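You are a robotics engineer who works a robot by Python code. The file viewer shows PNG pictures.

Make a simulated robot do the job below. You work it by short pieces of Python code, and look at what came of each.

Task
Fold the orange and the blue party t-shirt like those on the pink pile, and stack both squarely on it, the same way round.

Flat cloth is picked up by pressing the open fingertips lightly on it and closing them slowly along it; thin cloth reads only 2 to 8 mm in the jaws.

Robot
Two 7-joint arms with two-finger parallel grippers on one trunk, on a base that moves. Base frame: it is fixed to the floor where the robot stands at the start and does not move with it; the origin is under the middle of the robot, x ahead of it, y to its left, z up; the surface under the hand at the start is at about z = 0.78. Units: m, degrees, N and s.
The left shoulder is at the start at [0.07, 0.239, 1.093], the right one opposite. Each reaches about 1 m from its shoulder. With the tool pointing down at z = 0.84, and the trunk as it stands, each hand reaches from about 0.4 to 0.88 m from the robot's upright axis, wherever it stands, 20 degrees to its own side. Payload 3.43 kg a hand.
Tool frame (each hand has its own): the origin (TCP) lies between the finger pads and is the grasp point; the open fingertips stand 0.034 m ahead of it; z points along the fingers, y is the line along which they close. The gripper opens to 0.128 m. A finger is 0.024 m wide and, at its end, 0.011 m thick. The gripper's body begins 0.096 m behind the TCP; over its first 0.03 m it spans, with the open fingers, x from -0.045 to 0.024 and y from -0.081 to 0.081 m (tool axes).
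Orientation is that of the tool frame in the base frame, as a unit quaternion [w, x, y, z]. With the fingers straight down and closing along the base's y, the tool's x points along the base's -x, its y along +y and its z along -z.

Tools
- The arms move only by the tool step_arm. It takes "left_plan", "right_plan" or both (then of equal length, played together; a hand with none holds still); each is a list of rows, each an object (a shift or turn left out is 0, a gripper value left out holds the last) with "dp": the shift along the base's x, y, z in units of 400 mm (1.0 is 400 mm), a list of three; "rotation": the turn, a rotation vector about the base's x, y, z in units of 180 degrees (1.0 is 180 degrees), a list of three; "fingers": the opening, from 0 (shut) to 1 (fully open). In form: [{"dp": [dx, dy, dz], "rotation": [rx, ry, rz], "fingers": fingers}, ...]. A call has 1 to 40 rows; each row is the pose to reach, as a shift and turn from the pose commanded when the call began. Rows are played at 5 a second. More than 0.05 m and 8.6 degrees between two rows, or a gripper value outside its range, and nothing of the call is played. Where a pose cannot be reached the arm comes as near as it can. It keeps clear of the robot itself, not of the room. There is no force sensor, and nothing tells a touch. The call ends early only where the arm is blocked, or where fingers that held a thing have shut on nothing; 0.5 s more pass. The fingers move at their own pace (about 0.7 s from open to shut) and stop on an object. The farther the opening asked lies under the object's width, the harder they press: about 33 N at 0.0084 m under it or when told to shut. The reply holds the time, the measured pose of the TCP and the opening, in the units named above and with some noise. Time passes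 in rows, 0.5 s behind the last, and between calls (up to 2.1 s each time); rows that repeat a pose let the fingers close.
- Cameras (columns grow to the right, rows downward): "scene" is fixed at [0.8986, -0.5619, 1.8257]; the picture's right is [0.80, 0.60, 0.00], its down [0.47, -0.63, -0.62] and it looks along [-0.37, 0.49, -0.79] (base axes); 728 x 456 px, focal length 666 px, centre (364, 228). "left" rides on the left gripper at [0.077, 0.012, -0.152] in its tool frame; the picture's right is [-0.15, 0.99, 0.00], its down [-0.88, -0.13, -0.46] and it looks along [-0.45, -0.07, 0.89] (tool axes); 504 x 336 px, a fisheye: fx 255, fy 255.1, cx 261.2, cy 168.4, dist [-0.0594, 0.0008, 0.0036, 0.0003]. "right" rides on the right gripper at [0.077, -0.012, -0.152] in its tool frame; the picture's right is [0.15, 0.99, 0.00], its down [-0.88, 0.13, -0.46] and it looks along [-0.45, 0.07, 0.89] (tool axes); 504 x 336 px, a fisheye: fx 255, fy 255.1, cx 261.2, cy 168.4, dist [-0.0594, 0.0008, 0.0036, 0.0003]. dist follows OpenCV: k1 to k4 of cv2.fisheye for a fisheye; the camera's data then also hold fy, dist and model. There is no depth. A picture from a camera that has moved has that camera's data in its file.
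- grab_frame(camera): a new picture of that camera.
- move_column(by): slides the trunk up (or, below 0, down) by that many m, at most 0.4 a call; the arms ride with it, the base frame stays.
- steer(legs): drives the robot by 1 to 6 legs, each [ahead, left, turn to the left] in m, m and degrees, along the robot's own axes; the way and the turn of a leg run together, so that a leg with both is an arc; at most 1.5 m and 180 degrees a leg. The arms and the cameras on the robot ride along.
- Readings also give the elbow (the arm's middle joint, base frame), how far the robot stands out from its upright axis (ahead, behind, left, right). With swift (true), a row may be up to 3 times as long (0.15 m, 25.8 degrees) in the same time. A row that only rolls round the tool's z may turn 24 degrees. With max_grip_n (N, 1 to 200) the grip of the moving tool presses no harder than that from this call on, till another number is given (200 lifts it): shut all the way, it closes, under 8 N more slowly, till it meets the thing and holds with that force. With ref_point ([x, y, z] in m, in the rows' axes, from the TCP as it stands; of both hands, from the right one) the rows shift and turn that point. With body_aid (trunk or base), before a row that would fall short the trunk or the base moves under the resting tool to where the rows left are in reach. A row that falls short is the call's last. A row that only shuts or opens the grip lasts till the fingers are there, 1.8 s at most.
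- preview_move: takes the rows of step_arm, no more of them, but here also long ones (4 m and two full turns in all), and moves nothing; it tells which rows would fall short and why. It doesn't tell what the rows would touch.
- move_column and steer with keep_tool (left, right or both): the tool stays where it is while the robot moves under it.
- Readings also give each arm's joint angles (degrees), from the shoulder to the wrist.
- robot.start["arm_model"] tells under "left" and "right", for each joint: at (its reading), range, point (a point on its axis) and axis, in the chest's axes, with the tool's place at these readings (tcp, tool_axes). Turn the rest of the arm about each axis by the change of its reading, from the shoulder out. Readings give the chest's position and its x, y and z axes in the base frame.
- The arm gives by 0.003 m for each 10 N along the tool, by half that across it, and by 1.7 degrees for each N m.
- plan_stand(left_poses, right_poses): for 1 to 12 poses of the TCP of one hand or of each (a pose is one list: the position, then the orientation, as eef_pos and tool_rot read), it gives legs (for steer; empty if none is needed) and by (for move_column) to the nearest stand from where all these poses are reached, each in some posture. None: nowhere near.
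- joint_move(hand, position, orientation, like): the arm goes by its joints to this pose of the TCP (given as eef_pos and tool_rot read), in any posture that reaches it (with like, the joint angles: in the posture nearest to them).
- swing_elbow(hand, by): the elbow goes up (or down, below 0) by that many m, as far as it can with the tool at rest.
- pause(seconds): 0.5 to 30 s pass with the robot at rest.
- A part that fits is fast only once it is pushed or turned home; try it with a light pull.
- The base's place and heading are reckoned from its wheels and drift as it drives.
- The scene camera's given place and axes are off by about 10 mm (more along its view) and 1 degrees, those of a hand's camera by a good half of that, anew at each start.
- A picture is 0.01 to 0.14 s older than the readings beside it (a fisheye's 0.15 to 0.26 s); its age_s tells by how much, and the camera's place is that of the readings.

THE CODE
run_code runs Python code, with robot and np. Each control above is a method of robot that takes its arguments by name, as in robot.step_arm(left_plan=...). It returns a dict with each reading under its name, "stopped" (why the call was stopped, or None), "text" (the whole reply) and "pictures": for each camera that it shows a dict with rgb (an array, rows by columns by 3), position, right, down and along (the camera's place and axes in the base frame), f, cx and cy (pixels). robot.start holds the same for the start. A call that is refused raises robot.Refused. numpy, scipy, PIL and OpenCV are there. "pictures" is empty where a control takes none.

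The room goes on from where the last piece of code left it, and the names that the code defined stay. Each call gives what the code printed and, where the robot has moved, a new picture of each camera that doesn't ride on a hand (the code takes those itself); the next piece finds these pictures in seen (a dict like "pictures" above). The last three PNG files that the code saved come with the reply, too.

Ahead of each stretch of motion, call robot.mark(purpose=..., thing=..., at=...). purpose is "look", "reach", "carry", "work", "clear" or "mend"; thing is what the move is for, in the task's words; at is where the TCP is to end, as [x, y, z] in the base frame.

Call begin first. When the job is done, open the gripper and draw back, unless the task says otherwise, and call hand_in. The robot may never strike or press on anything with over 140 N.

Request:
begin()

```text
The code runs in /workdir/runs/start0.
clock: 0.0
left_eef_pos: [0.6293, 0.1566, 1.1035]
left_tool_rot: [-0.001, -0.001, 1.0, 0.001]
left_grip_width: 0.1281
left_joint angles: [120.1, 28.3, -100.0, 84.5, -64.3, 97.2, -124.4]
left_elbow: [0.412, 0.414, 1.285]
right_eef_pos: [0.4411, -0.2805, 1.05]
right_tool_rot: [-0.001, 0.0, 1.0, 0.0]
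right_grip_width: 0.1281
right_joint angles: [120.7, 56.9, -93.4, 125.4, -63.4, 98.3, -110.1]
right_elbow: [0.296, -0.581, 1.225]
trunk travel left (down, up): [-0.573, 0.367]
robot x, y, heading: [-0.0044, -0.0011, 0.2]
stands out: [0.68, 0.3, 0.49, 0.65]
chest position: [0.0043, -0.0007, 1.0929]
chest axes: [[1.0, 0.0, -0.0039], [0.0, 1.0, 0.0007], [0.0039, -0.0007, 1.0]]
at 0 s; pictures: scene
```

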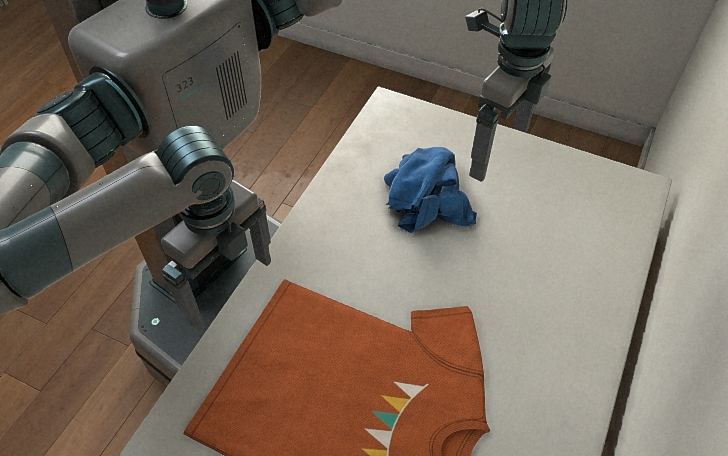

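```python
from PIL import Image
import json
print(robot.start.keys())
print(robot.start['arm_model'])
def save(p,name,scale=2):
    im=Image.fromarray(p['rgb'])
    if scale!=1: im=im.resize((im.width*scale,im.height*scale),Image.LANCZOS)
    im.save(name)
P={}
for c in ['scene','left','right']:
    r=robot.grab_frame(camera=c)
    p=r['pictures'][c]; P[c]=p
    print({k:v for k,v in p.items() if k!='rgb'})
    save(p,c+'.png')
```

```text
dict_keys(['stopped', 'text', 'clock', 'left_eef_pos', 'left_tool_rot', 'left_grip_width', 'left_joint angles', 'left_elbow', 'right_eef_pos', 'right_tool_rot', 'right_grip_width', 'right_joint angles', 'right_elbow', 'trunk travel left (down, up)', 'robot x, y, heading', 'stands out', 'chest position', 'chest axes', 'pictures', 'arm_model'])
{'left': {'at': [120.14, 28.3, -99.99, 84.47, -64.29, 97.23, -124.44], 'range': [[-66.0, 170.0], [-23.0, 147.0], [-147.0, 147.0], [2.0, 144.0], [-164.0, 164.0], [-115.0, 115.0], [-172.0, 172.0]], 'point': [[0.0657, 0.164, 0.0005], [0.0657, 0.2402, 0.0005], [0.1634, 0.3012, 0.0576], [0.4072, 0.4151, 0.1938], [0.4908, 0.3452, 0.2219], [0.6193, 0.1581, 0.2515], [0.6196, 0.1581, 0.1965]], 'axis': [[0.0, -1.0, 0.0007], [-0.5055, 0.0006, 0.8628], [-0.7597, -0.4744, -0.4447], [0.4269, 0.1521, -0.8914], [-0.5614, 0.8174, -0.1294], [0.8239, 0.5667, 0.0047], [-0.0059, 0.0004, 1.0]], 'slides': [False, False, False, False, False, False, False], 'tcp': [0.6207, 0.1581, 0.0156], 'tool_axes': [[-1.0, -0.0014, -0.0059], [-0.0014, 1.0, -0.0004], [0.0059, -0.0004, -1.0]]}, 'right': {'at': [120.68, 56.92, -93.41, 125.35, -63.38, 98.31, -110.08], 'range': [[-66.0, 170.0], [-23.0, 147.0], [-147.0, 147.0], [2.0, 144.0], [-164.0, 164.0], [-115.0, 115.0], [-172.0, 172.0]], 'point': [[0.0657, -0.1625, 0.0007], [0.0657, -0.2387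, 0.0008], [0.1259, -0.3464, 0.0369], [0.2908, -0.5798, 0.1335], [0.3539, -0.4917, 0.1638], [0.4316, -0.279, 0.1972], [0.4319, -0.279, 0.1422]], 'axis': [[0.0, -1.0, 0.0007], [0.5136, -0.0006, -0.858], [0.4683, -0.8377, 0.2809], [-0.4699, 0.0331, 0.8821], [0.3394, 0.9293, 0.1459], [-0.939, 0.3438, -0.0052], [0.0054, -0.0005, -1.0]], 'slides': [False, False, False, False, False, False, False], 'tcp': [0.4329, -0.2791, -0.0388], 'tool_axes': [[-1.0, 0.0004, -0.0054], [0.0004, 1.0, -0.0005], [0.0054, -0.0005, -1.0]]}}
{'position': array([ 0.8986, -0.5619,  1.8257]), 'right': array([0.7986, 0.6019, 0.    ]), 'down': array([ 0.4742, -0.6292, -0.6159]), 'along': array([-0.3707,  0.4918, -0.7878]), 'f': 665.5, 'cx': 364.0, 'cy': 228.0, 'age_s': 0.116}
{'position': array([0.5522, 0.1677, 1.2562]), 'right': array([1.456e-01, 9.893e-01, 9.000e-04]), 'down': array([ 0.8811, -0.13  ,  0.4548]), 'along': array([ 0.4501, -0.0654, -0.8905]), 'f': 255.0, 'cx': 261.2, 'cy': 168.4, 'fy': 255.1, 'dist': array([-0.0594,  0.0008,  0.0036,  0.0003]), 'model': 'fisheye', 'age_s': 0.23}
{'position': array([ 0.3634, -0.2918,  1.2031]), 'right': array([-0.1453,  0.9894,  0.0011]), 'down': array([0.8814, 0.1289, 0.4546]), 'along': array([ 0.4496,  0.067 , -0.8908]), 'f': 255.0, 'cx': 261.2, 'cy': 168.4, 'fy': 255.1, 'dist': array([-0.0594,  0.0008,  0.0036,  0.0003]), 'model': 'fisheye', 'age_s': 0.22}
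at 0 s; pictures: scene.png, left.png, right.png
```

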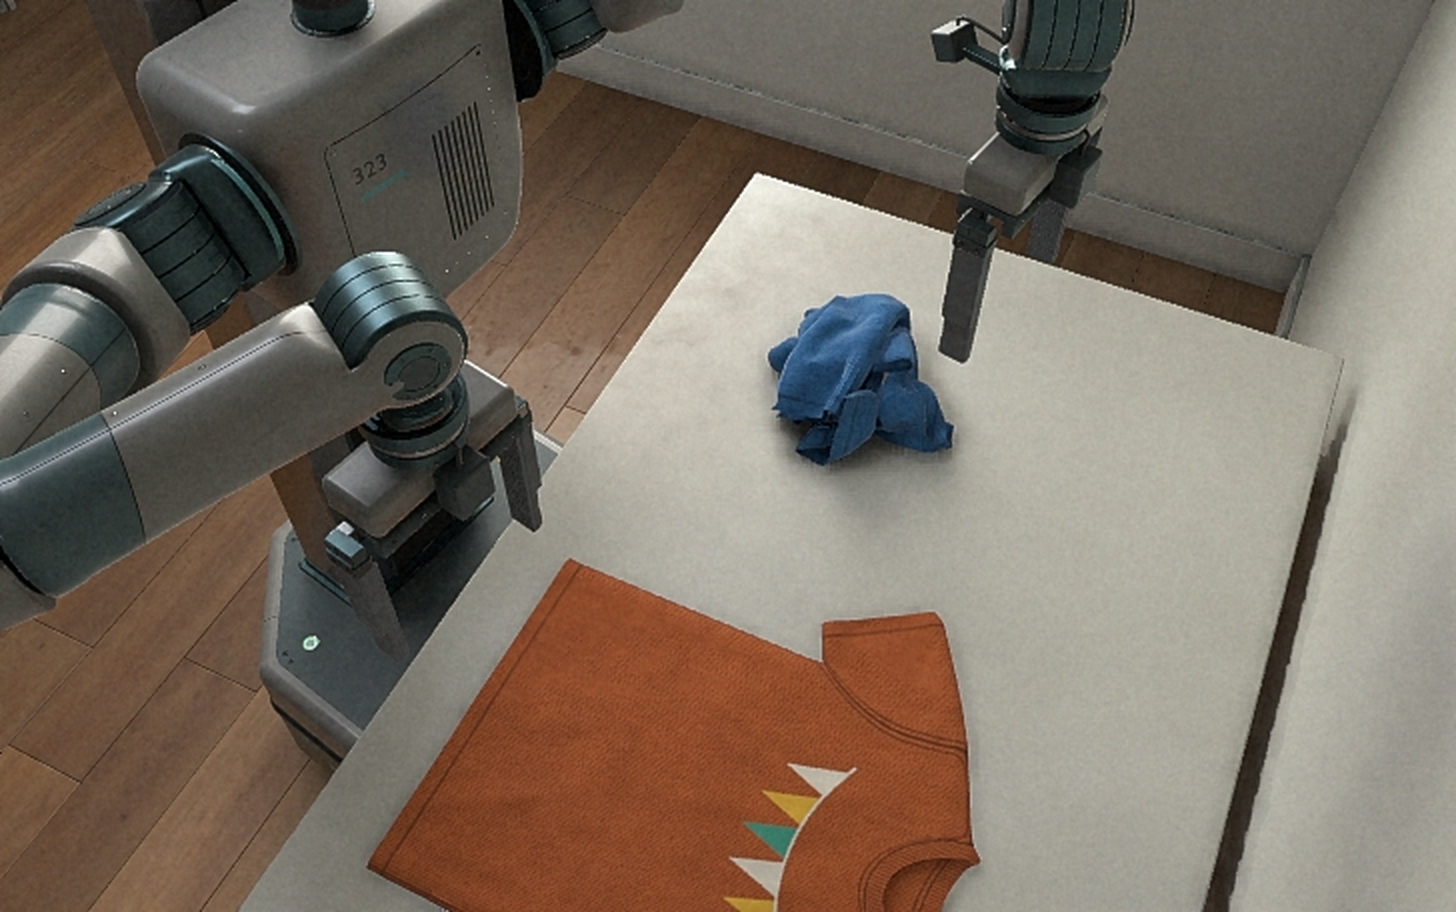

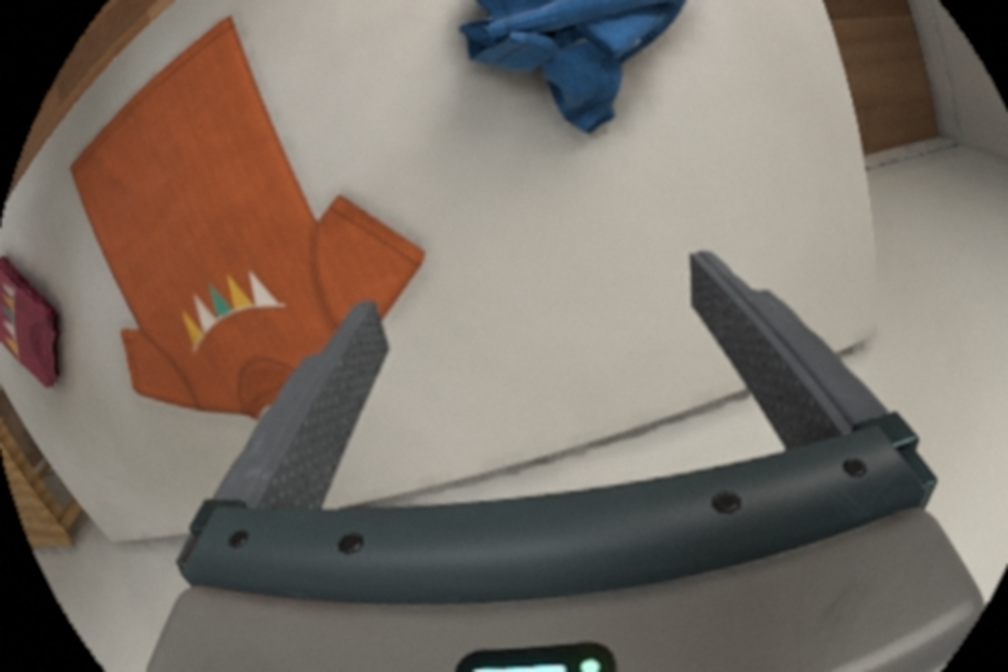

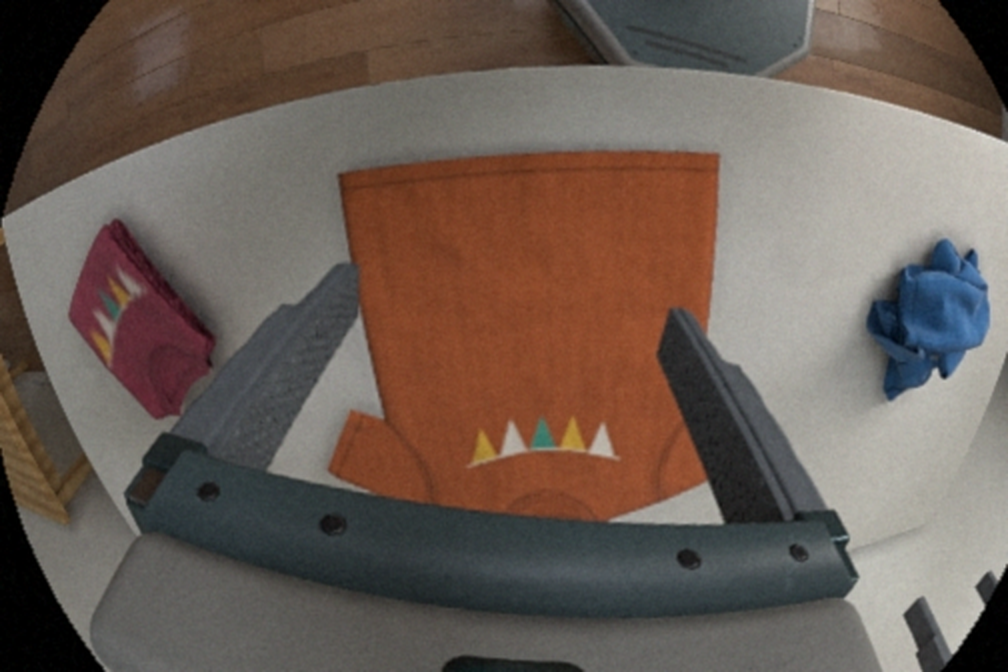

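```python
import cv2
from PIL import ImageDraw
from scipy.spatial.transform import Rotation as Rot
def proj(p,X):
    X=np.asarray(X,float); d=X-p['position']
    x=d@p['right']; y=d@p['down']; z=d@p['along']
    if p.get('model')=='fisheye':
        r=np.hypot(x,y); th=np.arctan2(r,z); k=p['dist']
        td=th*(1+k[0]*th**2+k[1]*th**4+k[2]*th**6+k[3]*th**8)
        s=td/np.maximum(r,1e-9)
        u=p['cx']+p['f']*x*s; v=p['cy']+p['fy']*y*s
        bad=th>1.35
        u=np.where(bad,-1e3,u)
        return np.stack([u,v],-1)
    return np.stack([np.where(z>0,p['cx']+p['f']*x/z,-1e3),p['cy']+p['f']*y/z],-1)
def ray(p,u,v):
    if p.get('model')=='fisheye':
        a=(u-p['cx'])/p['f']; b=(v-p['cy'])/p['fy']; td=np.hypot(a,b); k=p['dist']; th=td
        for _ in range(30):
            th=td/(1+k[0]*th**2+k[1]*th**4+k[2]*th**6+k[3]*th**8)
        s=np.sin(th)/max(td,1e-9)
        d=a*s*p['right']+b*s*p['down']+np.cos(th)*p['along']
    else:
        d=(u-p['cx'])/p['f']*p['right']+(v-p['cy'])/p['f']*p['down']+p['along']
    return d/np.linalg.norm(d)
def hit(p,u,v,z=0.78):
    d=ray(p,u,v); return p['position']+d*(z-p['position'][2])/d[2]
def tri(obs):
    A=np.zeros((3,3));b=np.zeros(3)
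    for p,u,v in obs:
        d=ray(p,u,v);M=np.eye(3)-np.outer(d,d);A+=M;b+=M@p['position']
    X=np.linalg.solve(A,b)
    return X,[np.round(proj(p,X)-[u,v],1) for p,u,v in obs]
def ortho(p,name,xr=(0.2,1.1),yr=(-1.0,0.6),z=0.78,res=0.00125,grid=0.1,marks=None,gain=1.0):
    # picture: up=+x, left=+y
    xs=np.arange(xr[1],xr[0],-res); ys=np.arange(yr[1],yr[0],-res)
    X,Y=np.meshgrid(xs,ys,indexing='ij')
    uv=proj(p,np.stack([X,Y,np.full_like(X,z)],-1)).astype(np.float32)
    im=cv2.remap(p['rgb'],uv[...,0],uv[...,1],cv2.INTER_CUBIC)
    if gain!=1: im=np.clip(im*float(gain),0,255).astype(np.uint8)
    raw=im.copy()
    I=Image.fromarray(im); D=ImageDraw.Draw(I,'RGBA')
    if grid:
        for x in np.arange(np.ceil(xr[0]/grid)*grid,xr[1],grid):
            r=(xr[1]-x)/res; D.line([(0,r),(I.width,r)],fill=(0,255,255,70)); D.text((2,r),'%.2f'%x,fill=(255,255,0,255))
        for y in np.arange(np.ceil(yr[0]/grid)*grid,yr[1],grid):
            c=(yr[1]-y)/res; D.line([(c,0),(c,I.height)],fill=(0,255,255,70)); D.text((c+2,2),'%.2f'%y,fill=(255,255,0,255))
    for m in (marks or []):
        r=(xr[1]-m[0])/res;c=(yr[1]-m[1])/res; D.ellipse([c-3,r-3,c+3,r+3],outline=(0,255,0,255))
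    if name: I.save(name)
    return raw
for c in P: ortho(P[c],'o_'+c+'.png')
```

```text
at 0 s; pictures: o_scene.png, o_left.png, o_right.png
```

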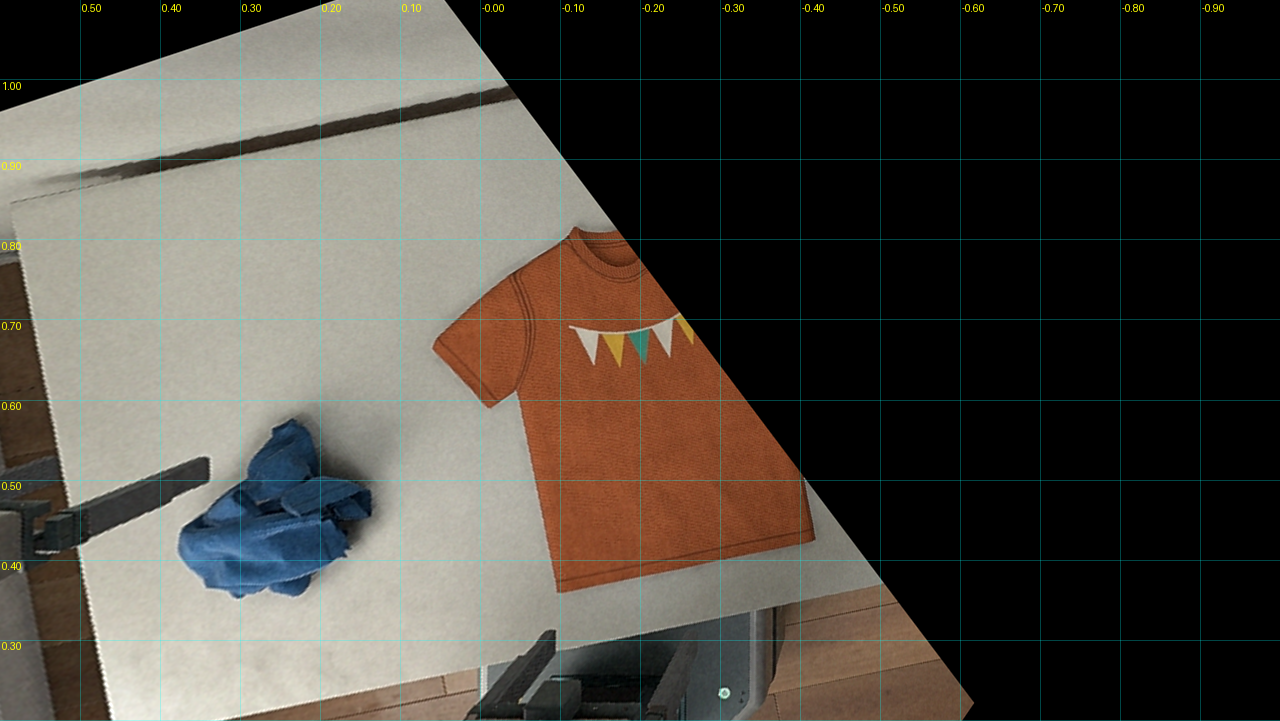

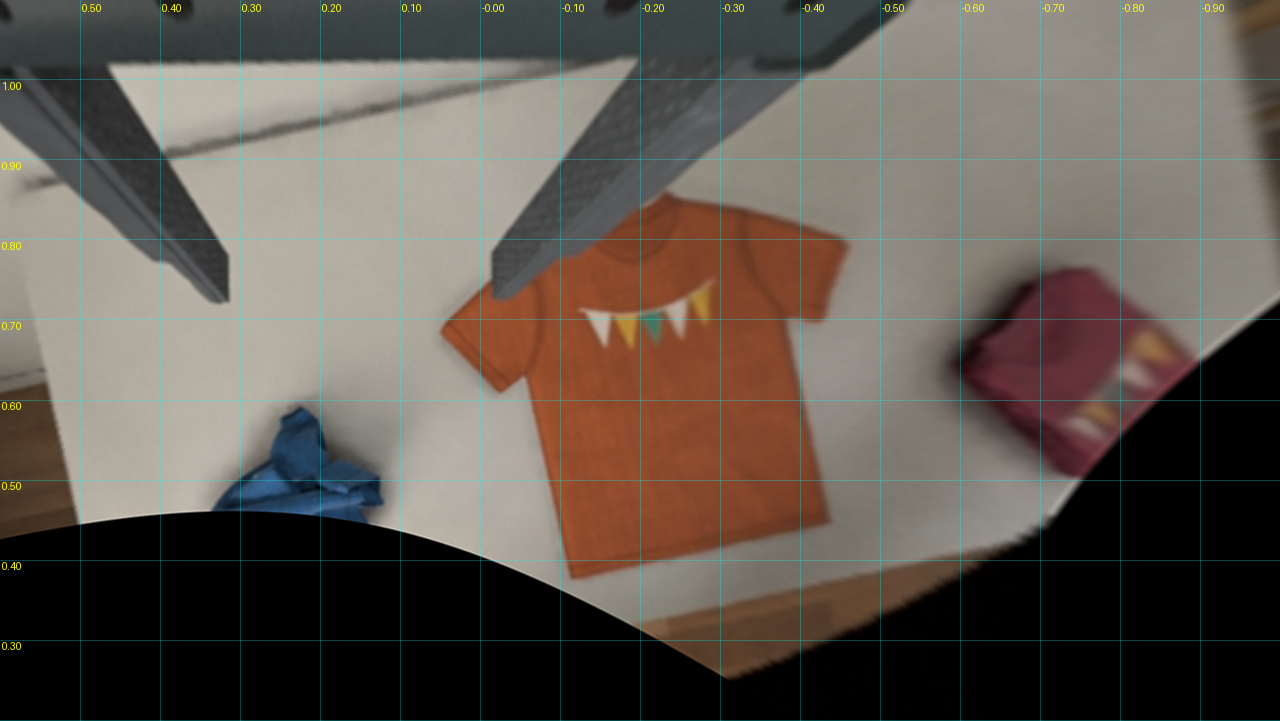

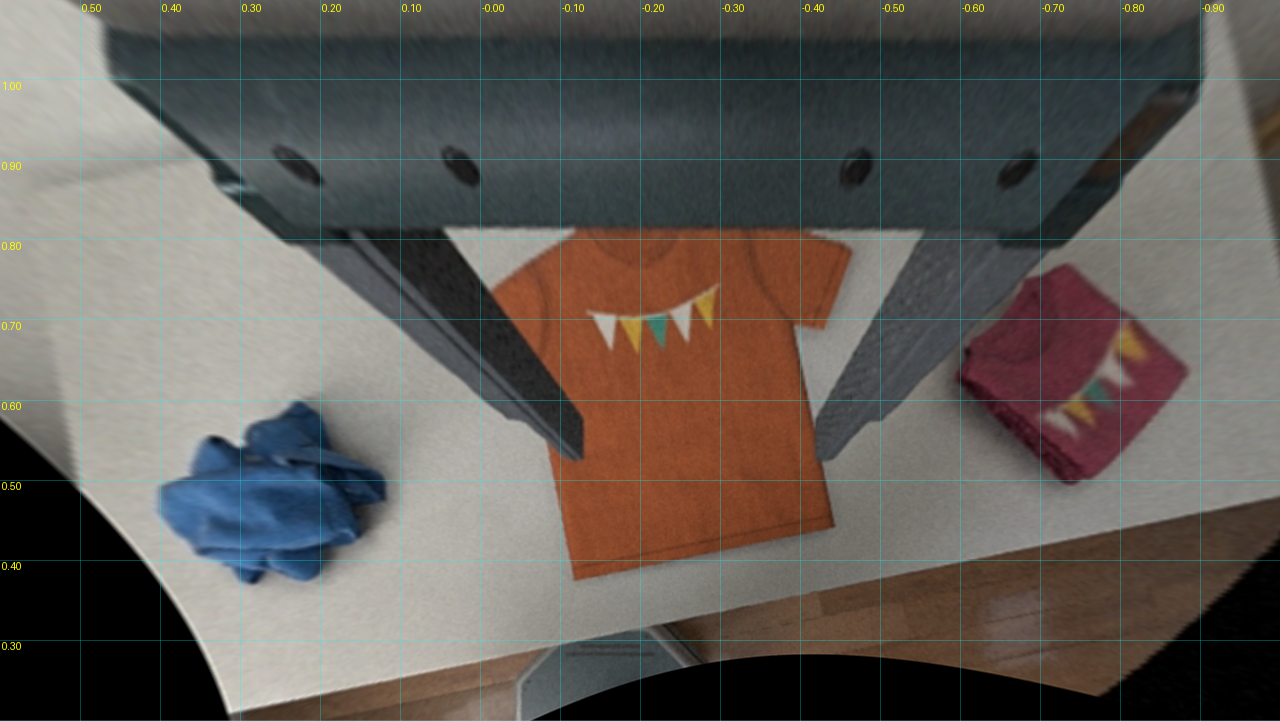

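```python
import time
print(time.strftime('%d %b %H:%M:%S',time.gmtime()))
def grab(c,n=1):
    acc=None
    for i in range(n):
        p=robot.grab_frame(camera=c)['pictures'][c]
        acc=p['rgb'].astype(float) if acc is None else acc+p['rgb']
    p=dict(p); p['rgb']=np.clip(acc/n+.5,0,255).astype(np.uint8); return p
def crop(p,box,name,s=6,gain=1.0,tick=20):
    im=Image.fromarray(np.clip(p['rgb']*float(gain),0,255).astype(np.uint8)).crop(box)
    im=im.resize((im.width*s,im.height*s),Image.BICUBIC); D=ImageDraw.Draw(im,'RGBA')
    if tick:
        for u in range(-(-box[0]//tick)*tick,box[2],tick):
            x=(u-box[0]+.5)*s; D.line([(x,0),(x,im.height)],fill=(0,255,255,40)); D.text((x+2,0),str(u),fill=(255,255,0,255))
        for v in range(-(-box[1]//tick)*tick,box[3],tick):
            y=(v-box[1]+.5)*s; D.line([(0,y),(im.width,y)],fill=(0,255,255,40)); D.text((0,y+2),str(v),fill=(255,255,0,255))
    im.save(name)
P0={c:grab(c,5) for c in ['scene','left','right']}
crop(P0['right'],(20,95,130,220),'a.png',8,1.6)
crop(P0['scene'],(370,130,495,250),'b.png',8,1.4)
crop(P0['right'],(420,105,504,215),'c.png',8,1.5)
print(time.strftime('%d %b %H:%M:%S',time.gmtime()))
```

```text
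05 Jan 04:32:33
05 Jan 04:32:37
at 0 s; pictures: a.png, b.png, c.png
```

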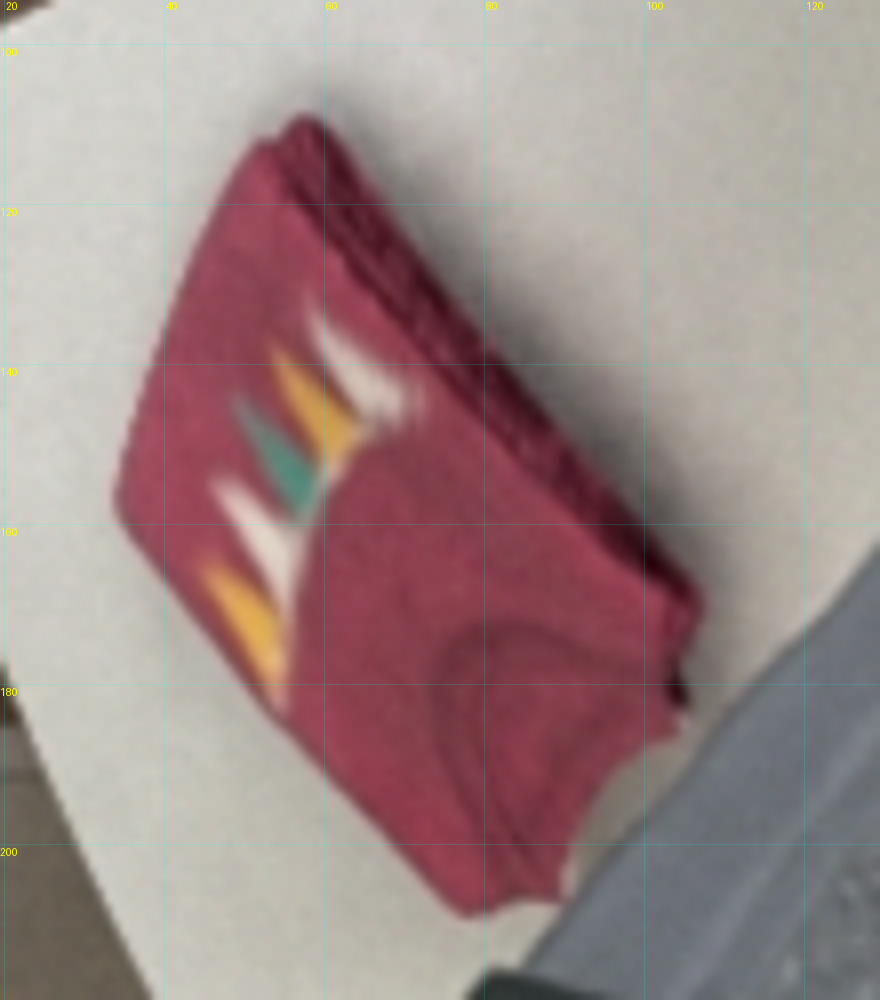

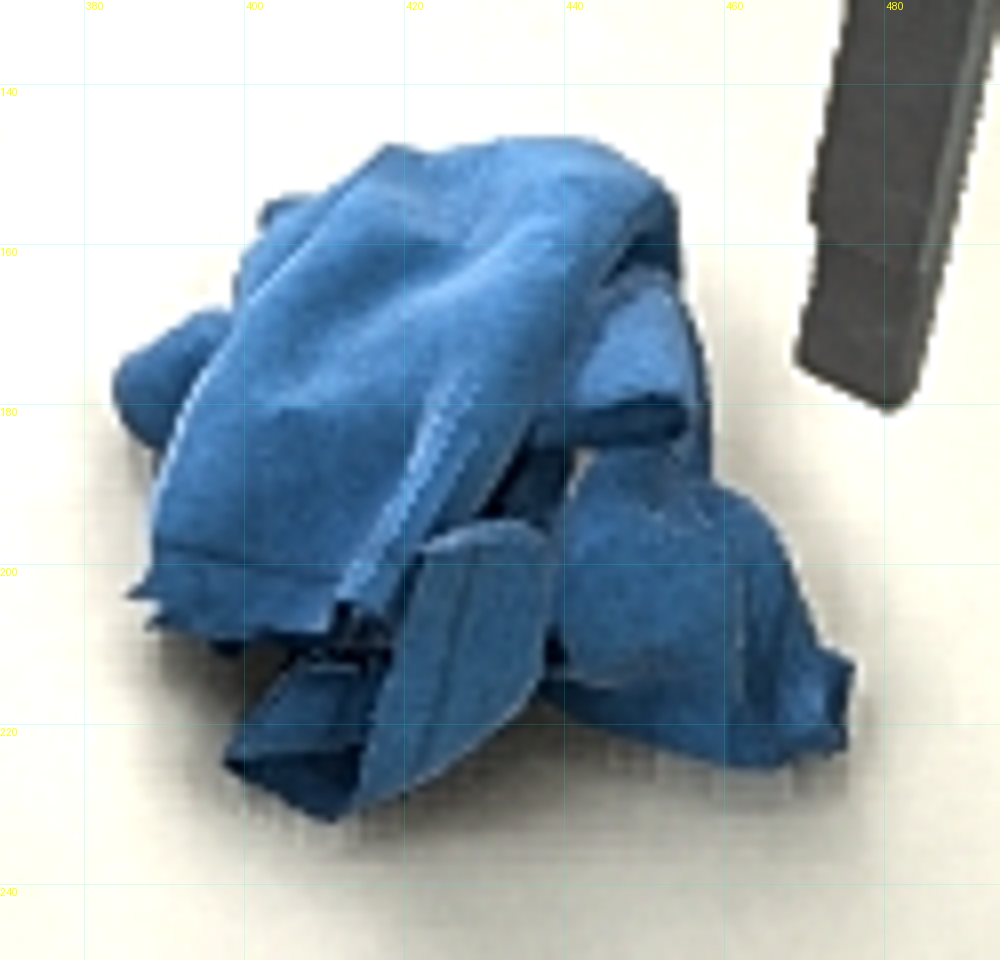

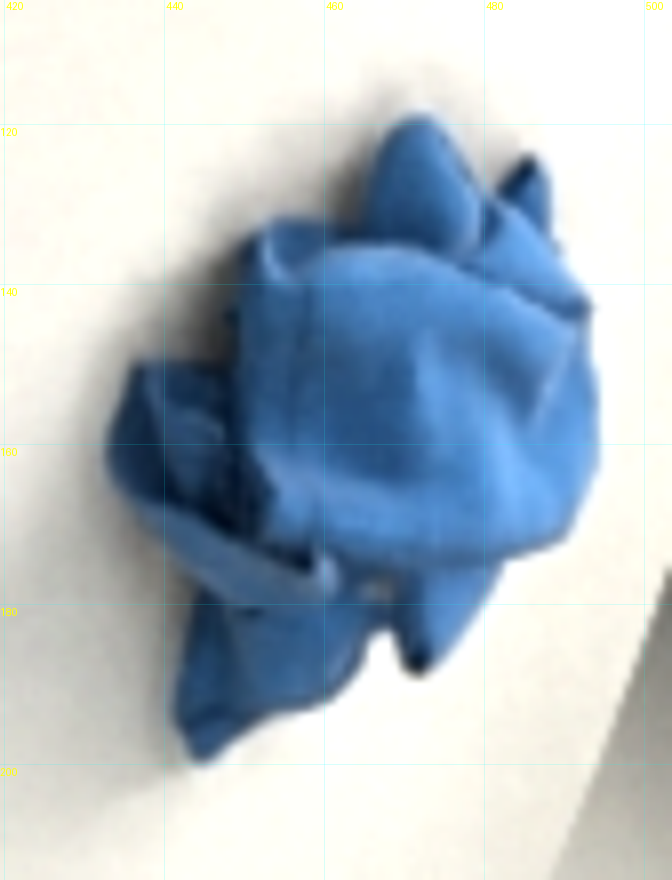

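```python
crop(P0['scene'],(170,265,510,456),'a.png',4,1.2)
crop(P0['right'],(155,60,375,270),'b.png',5,1.4)
crop(P0['left'],(0,0,225,220),'c.png',5,1.4)
```

```text
at 0 s; pictures: a.png, b.png, c.png
```

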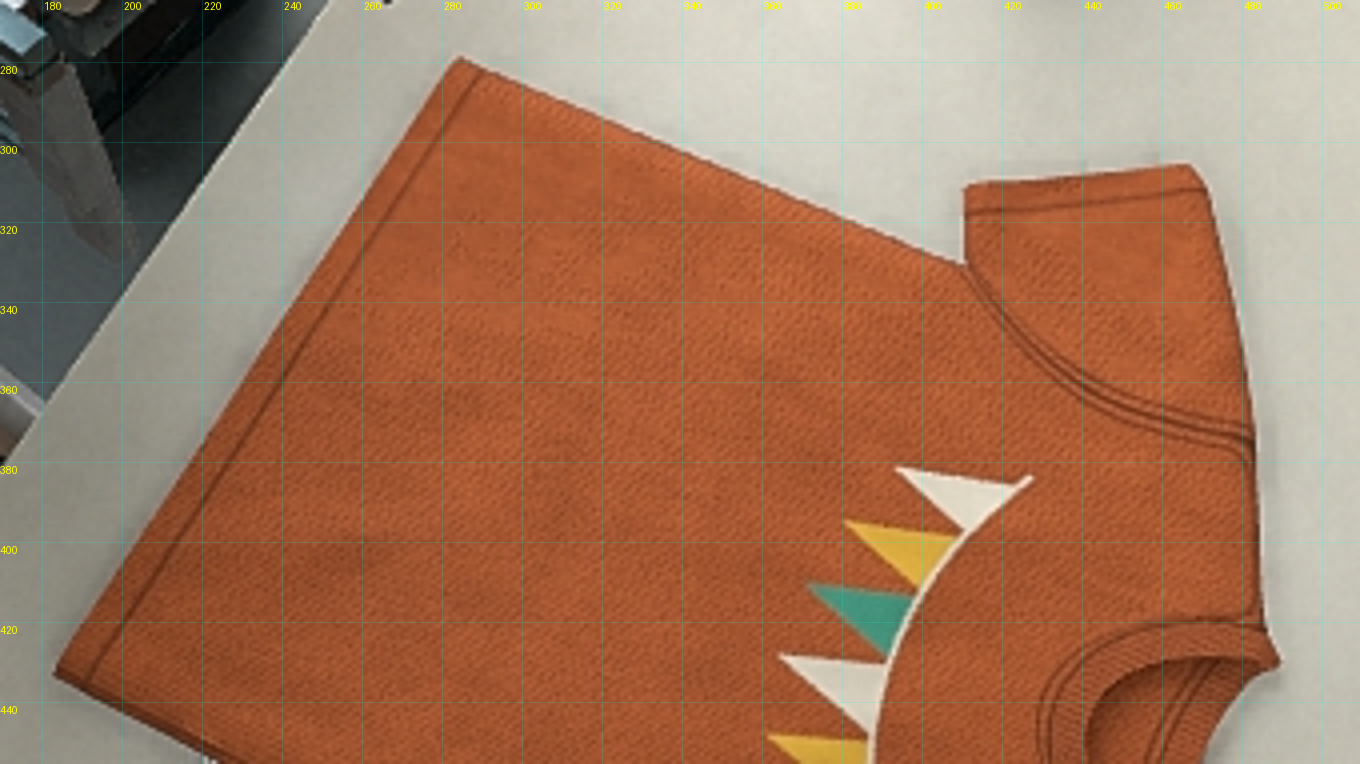

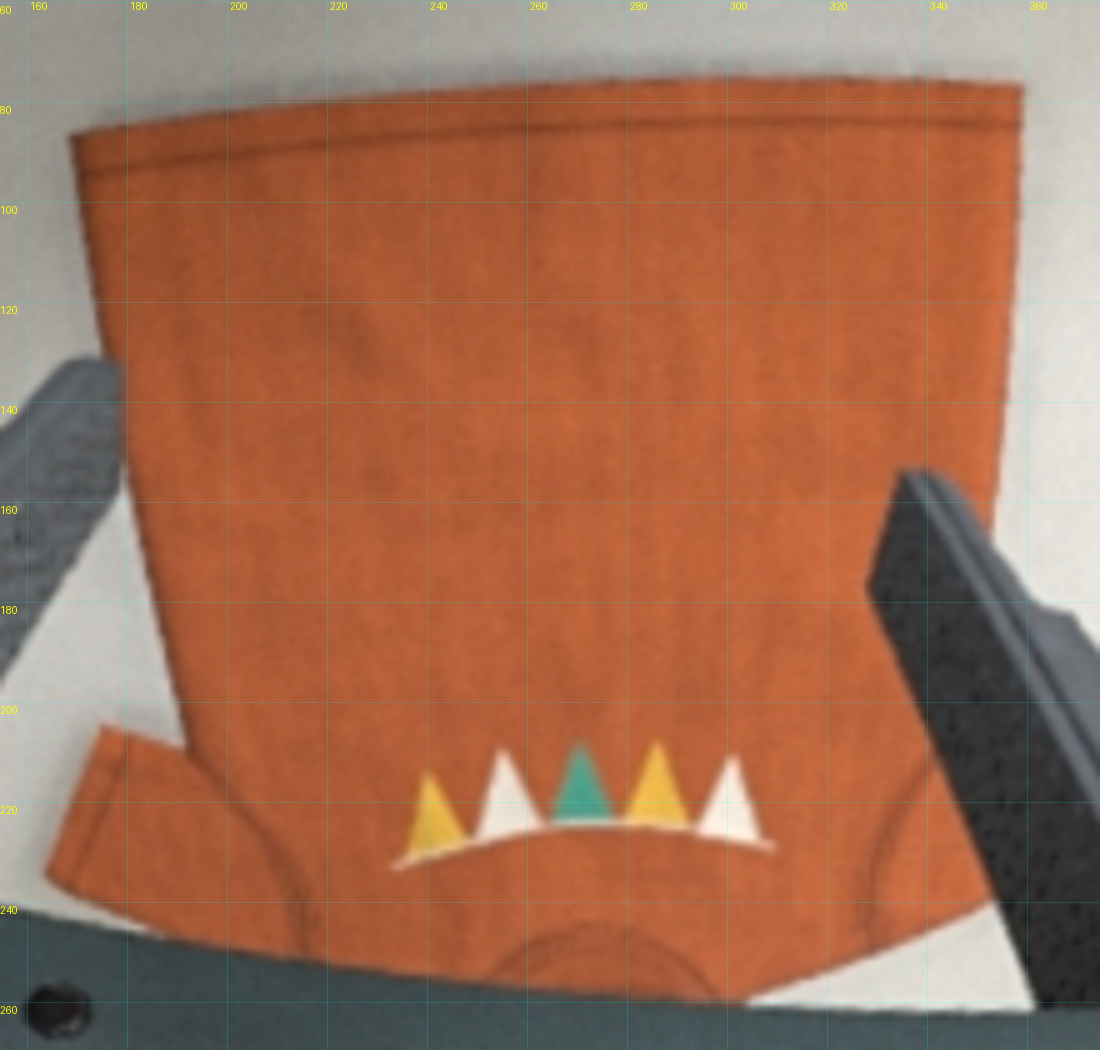

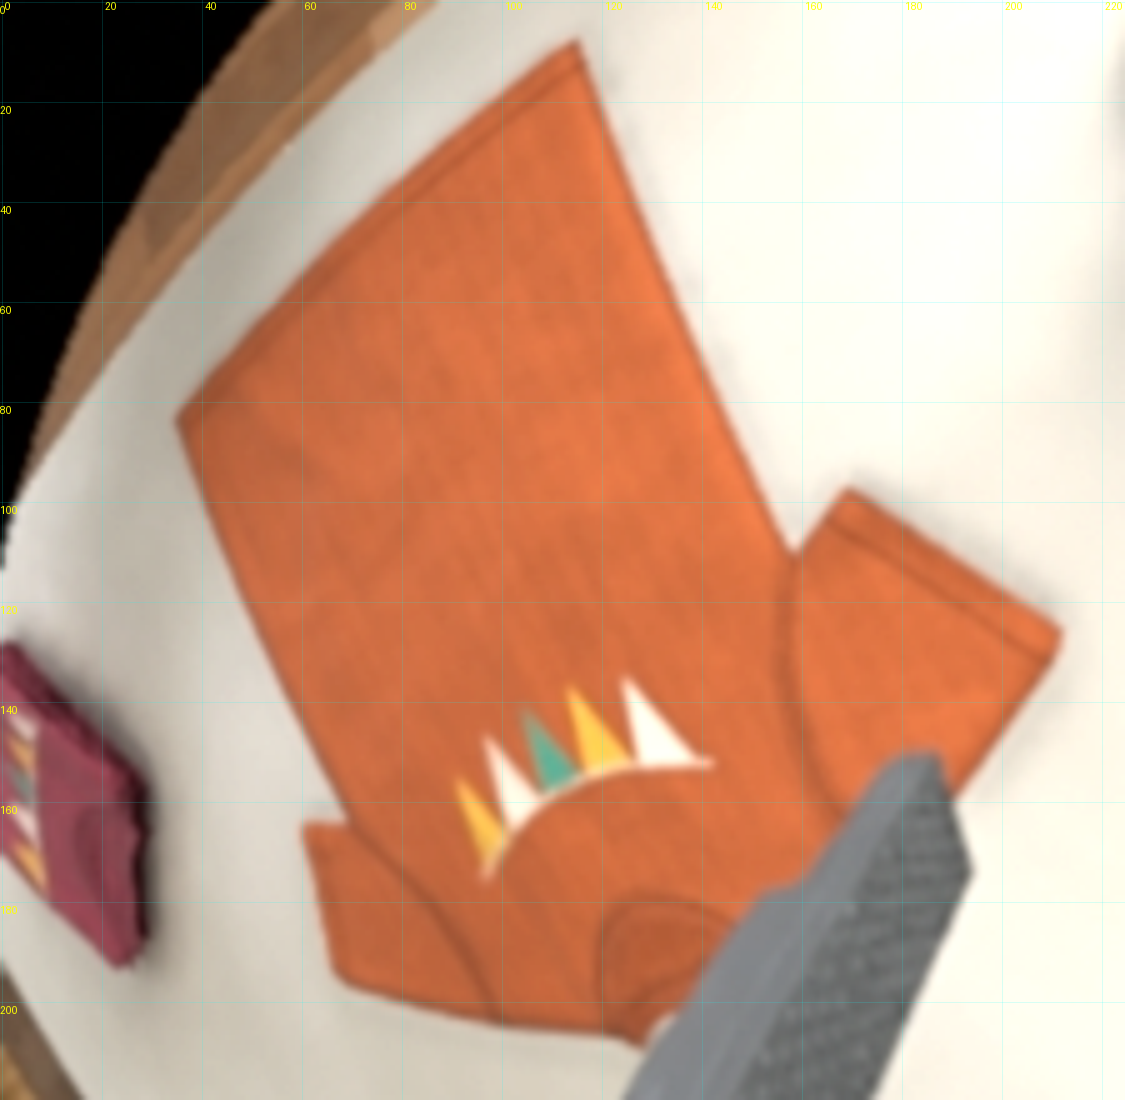

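```python
S_={'hemL':(284.25,278.75),'hemR':(183,432.5),'pitL':(410.5,330.75),'slL':(410.5,311),'stL':(467.5,305.5),'f1':(392.75,381.25),'f2':(380,394.5),'f3':(371,410.5),'f4':(364,428.25),'f5':(361,448.25),'eL':(427.75,383.75)}
R_={'hemL':(359.3,76.7),'hemR':(168.3,86.3),'f1':(301.1,209.9),'f2':(286.1,207.1),'f3':(270.5,207.1),'f4':(254.7,208.5),'f5':(240.1,213.3),'eL':(309.7,229.1),'eR':(232.7,233.1),'pitR':(191.9,209.1),'slR':(174.9,204.3),'stR':(163.3,234.9)}
L_={'hemL':(115.1,6.9),'hemR':(34.5,82.7),'pitL':(158.3,110.1),'slL':(169.1,96.7),'stL':(212.3,125.3),'f1':(124.1,134.5),'f2':(113.1,136.3),'f3':(104.3,140.7),'f4':(96.5,146.1),'f5':(91.1,154.7),'eL':(142.5,152.1),'eR':(96.3,175.9),'pitR':(68.9,163.9),'slR':(59.9,164.3),'stR':(66.5,195.1)}
np.set_printoptions(precision=4,suppress=True,linewidth=160)
for k in L_:
    if k in R_: print('LR',k,*tri([(P0['left'],*L_[k]),(P0['right'],*R_[k])]))
for k in S_:
    o=[(P0['scene'],*S_[k]),(P0['left'],*L_[k])]
    if k in R_: o.append((P0['right'],*R_[k]))
    print('all',k,*tri(o))
def q2R(q): return Rot.from_quat([q[1],q[2],q[3],q[0]])
st=robot.start
for h in ['left','right']:
    R=q2R(st[h+'_tool_rot']); t=np.array(st[h+'_eef_pos'])
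    for sy in (-1,1):
        for sx in (-1,1):
            X=t+R.apply([sx*.012,sy*.064,.034]); X2=t+R.apply([sx*.012,sy*.075,.034])
            print(h,sx,sy,proj(P0[h],X),proj(P0['scene'],X),proj(P0['scene'],X2))
crop(P0['scene'],(150,190,300,350),'a.png',6,1.6,10)
crop(P0['scene'],(450,70,570,200),'b.png',6,1.4,10)
crop(P0['left'],(160,110,400,240),'c.png',5,1.2,10)
```

```text
LR hemL [ 0.3748 -0.1152  0.7758] [array([-0. ,  0.1]), array([ 0.1, -0.1])]
LR hemR [ 0.4435 -0.4466  0.7717] [array([ 0. , -0.2]), array([-0.1,  0.2])]
LR f1 [ 0.6663 -0.1616  0.7723] [array([ 0. , -0.1]), array([-0.1,  0.1])]
LR f2 [ 0.6637 -0.1949  0.772 ] [array([ 0.1, -0.2]), array([-0.1,  0.2])]
LR f3 [ 0.6688 -0.2272  0.7711] [array([ 0.1, -0.2]), array([-0.1,  0.2])]
LR f4 [ 0.6771 -0.2592  0.7709] [array([ 0. , -0.2]), array([-0.1,  0.2])]
LR f5 [ 0.6949 -0.2884  0.771 ] [array([ 0.1, -0.3]), array([-0.2,  0.4])]
LR eL [ 0.7178 -0.1282  0.7706] [array([-0.1,  0.2]), array([ 0.1, -0.2])]
LR eR [ 0.7551 -0.2997  0.7707] [array([ 0.1, -0.4]), array([-0.2,  0.4])]
LR pitR [ 0.7047 -0.3946  0.7689] [array([ 0.2, -0.6]), array([-0.4,  0.7])]
LR slR [ 0.6972 -0.4332  0.7725] [array([ 0.3, -0.8]), array([-0.5,  1. ])]
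LR stR [ 0.7992 -0.4704  0.7707] [array([ 0.2, -0.6]), array([-0.4,  0.7])]
all hemL [ 0.3737 -0.1105  0.7891] [array([0.2, 6.2]), array([-1.4, -1.7]), array([5.4, 0.9])]
all hemR [ 0.4402 -0.4265  0.7971] [array([0.1, 5.9]), array([-2.6, -1.7]), array([5.8, 1.4])]
all pitL [ 0.6224 -0.0502  0.7961] [array([3.4, 0.7]), array([-1.8, -2.3])]
all slL [ 0.6008 -0.0192  0.7996] [array([3.4, 0.8]), array([-1.8, -2.4])]
all stL [0.6744 0.0531 0.7986] [array([2.9, 0.1]), array([-1.7, -2. ])]
all f1 [ 0.6549 -0.155   0.7906] [array([1.5, 6.8]), array([-2.9, -2.5]), array([5.5, 1.2])]
all f2 [ 0.6519 -0.187   0.7912] [array([1.5, 7. ]), array([-3. , -2.7]), array([5.6, 1.5])]
all f3 [ 0.6563 -0.2179  0.791 ] [array([1.4, 7.1]), array([-3. , -2.7]), array([5.7, 1.6])]
all f4 [ 0.6644 -0.2485  0.7911] [array([1. , 7.1]), array([-2.9, -2.5]), array([5.8, 1.7])]
all f5 [ 0.6806 -0.2766  0.7921] [array([1.5, 7.1]), array([-3.1, -2.8]), array([5.6, 1.8])]
all eL [ 0.7042 -0.1226  0.7895] [array([2. , 6.7]), array([-3.2, -2.4]), array([5.4, 0.9])]
left -1 -1 [189.4859 172.2907] [487.8636 183.3228] [484.1666 187.6698]
left 1 -1 [182.0526 146.7087] [474.293  176.2984] [470.5561 180.5704]
left -1 1 [339.9747 152.1807] [528.1543 135.947 ] [531.3982 132.1325]
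left 1 1 [339.136  124.7281] [515.0417 129.7154] [518.3243 125.9628]
right -1 -1 [182.4921 152.9127] [199.4679 338.1616] [193.6129 343.9124]
right 1 -1 [183.2504 125.5692] [187.1725 328.8353] [181.3015 334.475 ]
right -1 1 [332.5901 172.6442] [262.8116 275.9456] [267.8748 270.9725]
right 1 1 [339.9366 147.1263] [250.7329 267.7786] [255.8169 262.8949]
at 0 s; pictures: a.png, b.png, c.png
```

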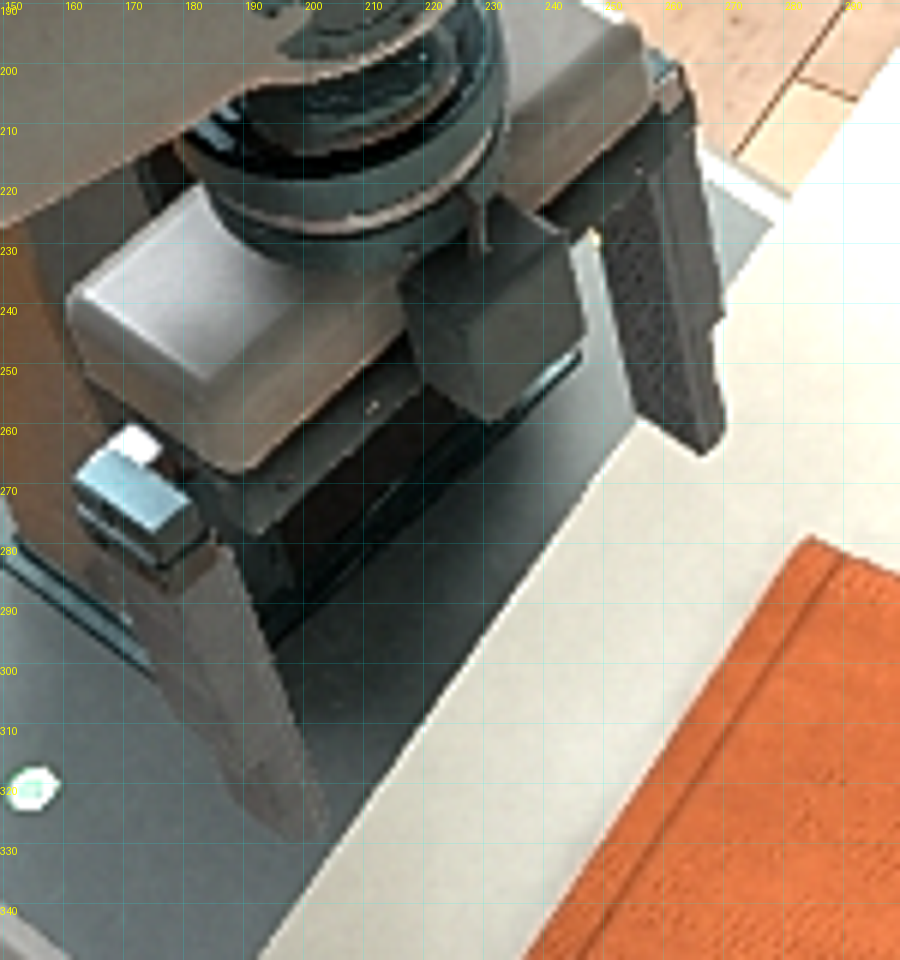

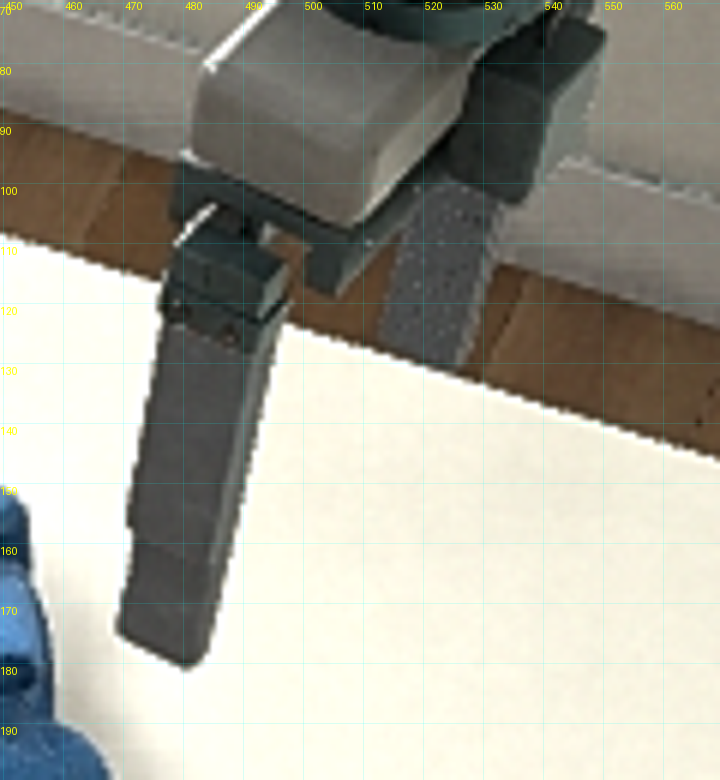

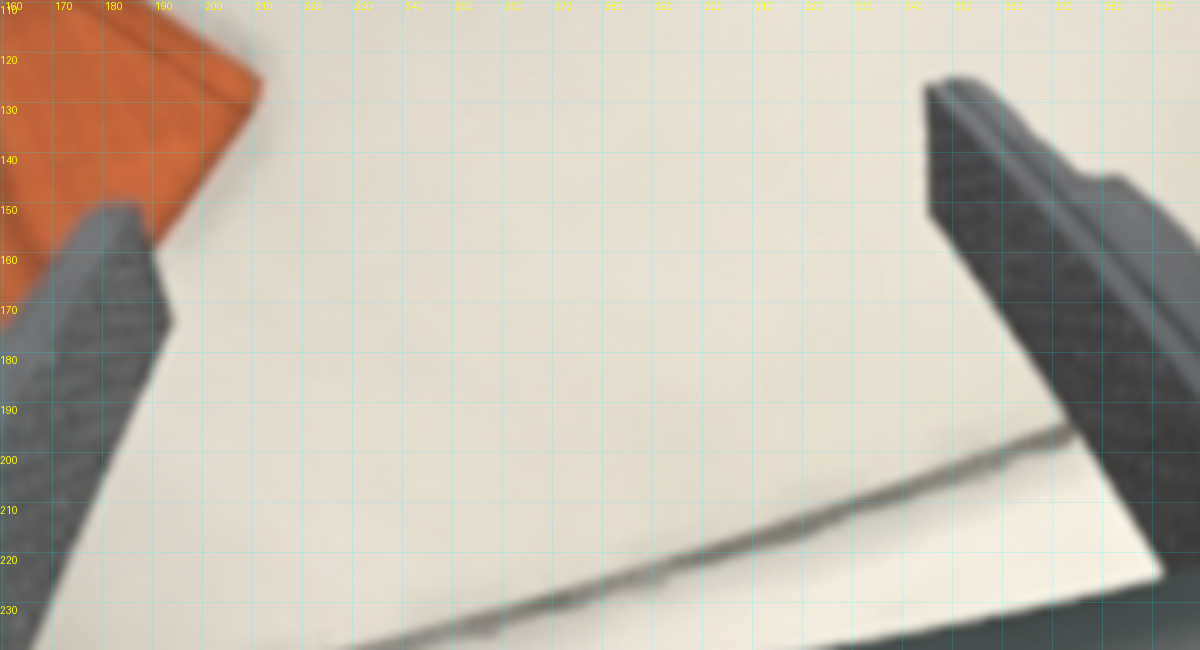

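```python
from scipy.optimize import least_squares
CAL={c:np.zeros(6) for c in ['scene','left','right']}
def cal(p,c,par=None):
    par=CAL[c] if par is None else par
    M=np.stack([p['right'],p['down'],p['along']],1)
    U,_,Vt=np.linalg.svd(M); M=U@Vt
    q=dict(p); q['position']=p['position']+M@par[:3]
    M2=M@Rot.from_rotvec(par[3:]).as_matrix()
    q['right'],q['down'],q['along']=M2.T
    return q
def tip(h,sx,y,r=st):
    return np.array(r[h+'_eef_pos'])+q2R(r[h+'_tool_rot']).apply([sx*.0115,y,.034])
known=[('scene',P0['scene'],tip('right',-1,.064),(266.3,265.5),1),('scene',P0['scene'],tip('right',1,.064),(255.7,258.8),1),
('scene',P0['scene'],tip('right',-1,-.064),(203.7,327.5),1.5),
('scene',P0['scene'],tip('left',1,-.073),(469.2,174.8),1.2),('scene',P0['scene'],tip('left',-1,-.073),(480.7,181),1.2),('scene',P0['scene'],tip('left',-1,-.064),(483.8,178.7),1.2),
('left',P0['left'],tip('left',1,-.064),(186.9,149.7),1),('left',P0['left'],tip('left',-1,-.064),(194.5,173.9),1),('left',P0['left'],tip('left',1,.064),(344.3,126.5),1),('left',P0['left'],tip('left',-1,.064),(345.3,152.1),1),
('right',P0['right'],tip('right',1,.064),(334.3,153.5),1),('right',P0['right'],tip('right',-1,.064),(327.9,176.5),1),('right',P0['right'],tip('right',1,-.064),(178.5,131.5),1),('right',P0['right'],tip('right',-1,-.064),(178.5,157),1)]
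obs=[('scene',P0['scene'],k,v) for k,v in S_.items()]+[('left',P0['left'],k,v) for k,v in L_.items()]+[('right',P0['right'],k,v) for k,v in R_.items()]
def BA(obs,known,flat,extra=None):
    names=sorted({o[2] for o in obs}); cams=['scene','left','right']
    x0=[CAL[c] for c in cams]+[[0.785]]
    for n in names:
        o=[o for o in obs if o[2]==n][0]; x0.append(hit(o[1],*o[3],0.785))
    x0=np.concatenate(x0)
    def f(x):
        C={c:x[6*i:6*i+6] for i,c in enumerate(cams)}; z=x[18]; X={n:x[19+3*i:22+3*i] for i,n in enumerate(names)}
        r=[]
        for c,p,n,uv in obs: r+=list((proj(cal(p,c,C[c]),X[n])-uv)/0.6)
        for c,p,Xk,uv,s in known: r+=list((proj(cal(p,c,C[c]),Xk)-uv)/s)
        for c in cams:
            k=1 if c=='scene' else .55
            r+=list(C[c][:3]/(k*np.array([.007,.007,.012])))+list(C[c][3:]/(k*.013))
        for n in names:
            if n in flat: r.append((X[n][2]-z)/.002)
        if extra: r+=extra(z,X)
        return np.array(r)
    s=least_squares(f,x0,x_scale=0.01); x=s.x
    cov=np.linalg.inv(s.jac.T@s.jac)
    print('cost',s.cost,'z',x[18],np.sqrt(cov[18,18]))
    return {c:x[6*i:6*i+6] for i,c in enumerate(cams)},{n:x[19+3*i:22+3*i] for i,n in enumerate(names)}
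flat=[k for k in L_ if k not in('stL','stR','slL','slR')]
C,LM=BA(obs,known,flat)
for c in C: print(c,C[c][:3],np.degrees(C[c][3:]))
for n in LM: print(n,LM[n])
CAL.update(C)
```

```text
cost 13.633058943322293 z 0.7796466349600166 0.0020755568808848387
scene [-0.0007  0.0016 -0.0303] [-0.5481  0.0118 -0.3195]
left [-0.0038 -0.0001  0.0006] [ 0.3644 -0.1918  0.5111]
right [ 0.0036 -0.0051 -0.0024] [-0.3272  0.1851 -0.169 ]
eL [ 0.7079 -0.1256  0.7797]
eR [ 0.7435 -0.2939  0.7797]
f1 [ 0.6576 -0.1585  0.7802]
f2 [ 0.6546 -0.1913  0.7802]
f3 [ 0.6593 -0.2229  0.7797]
f4 [ 0.6679 -0.2542  0.7793]
f5 [ 0.6846 -0.2832  0.7797]
hemL [ 0.3704 -0.1136  0.7801]
hemR [ 0.4375 -0.4392  0.7798]
pitL [ 0.6254 -0.0587  0.7789]
pitR [ 0.6931 -0.3866  0.7789]
slL [ 0.6031 -0.0266  0.7819]
slR [ 0.6863 -0.4248  0.7809]
stL [0.6796 0.0477 0.7806]
stR [ 0.7851 -0.4604  0.7807]
at 0 s; pictures: none, as the robot has not moved
```

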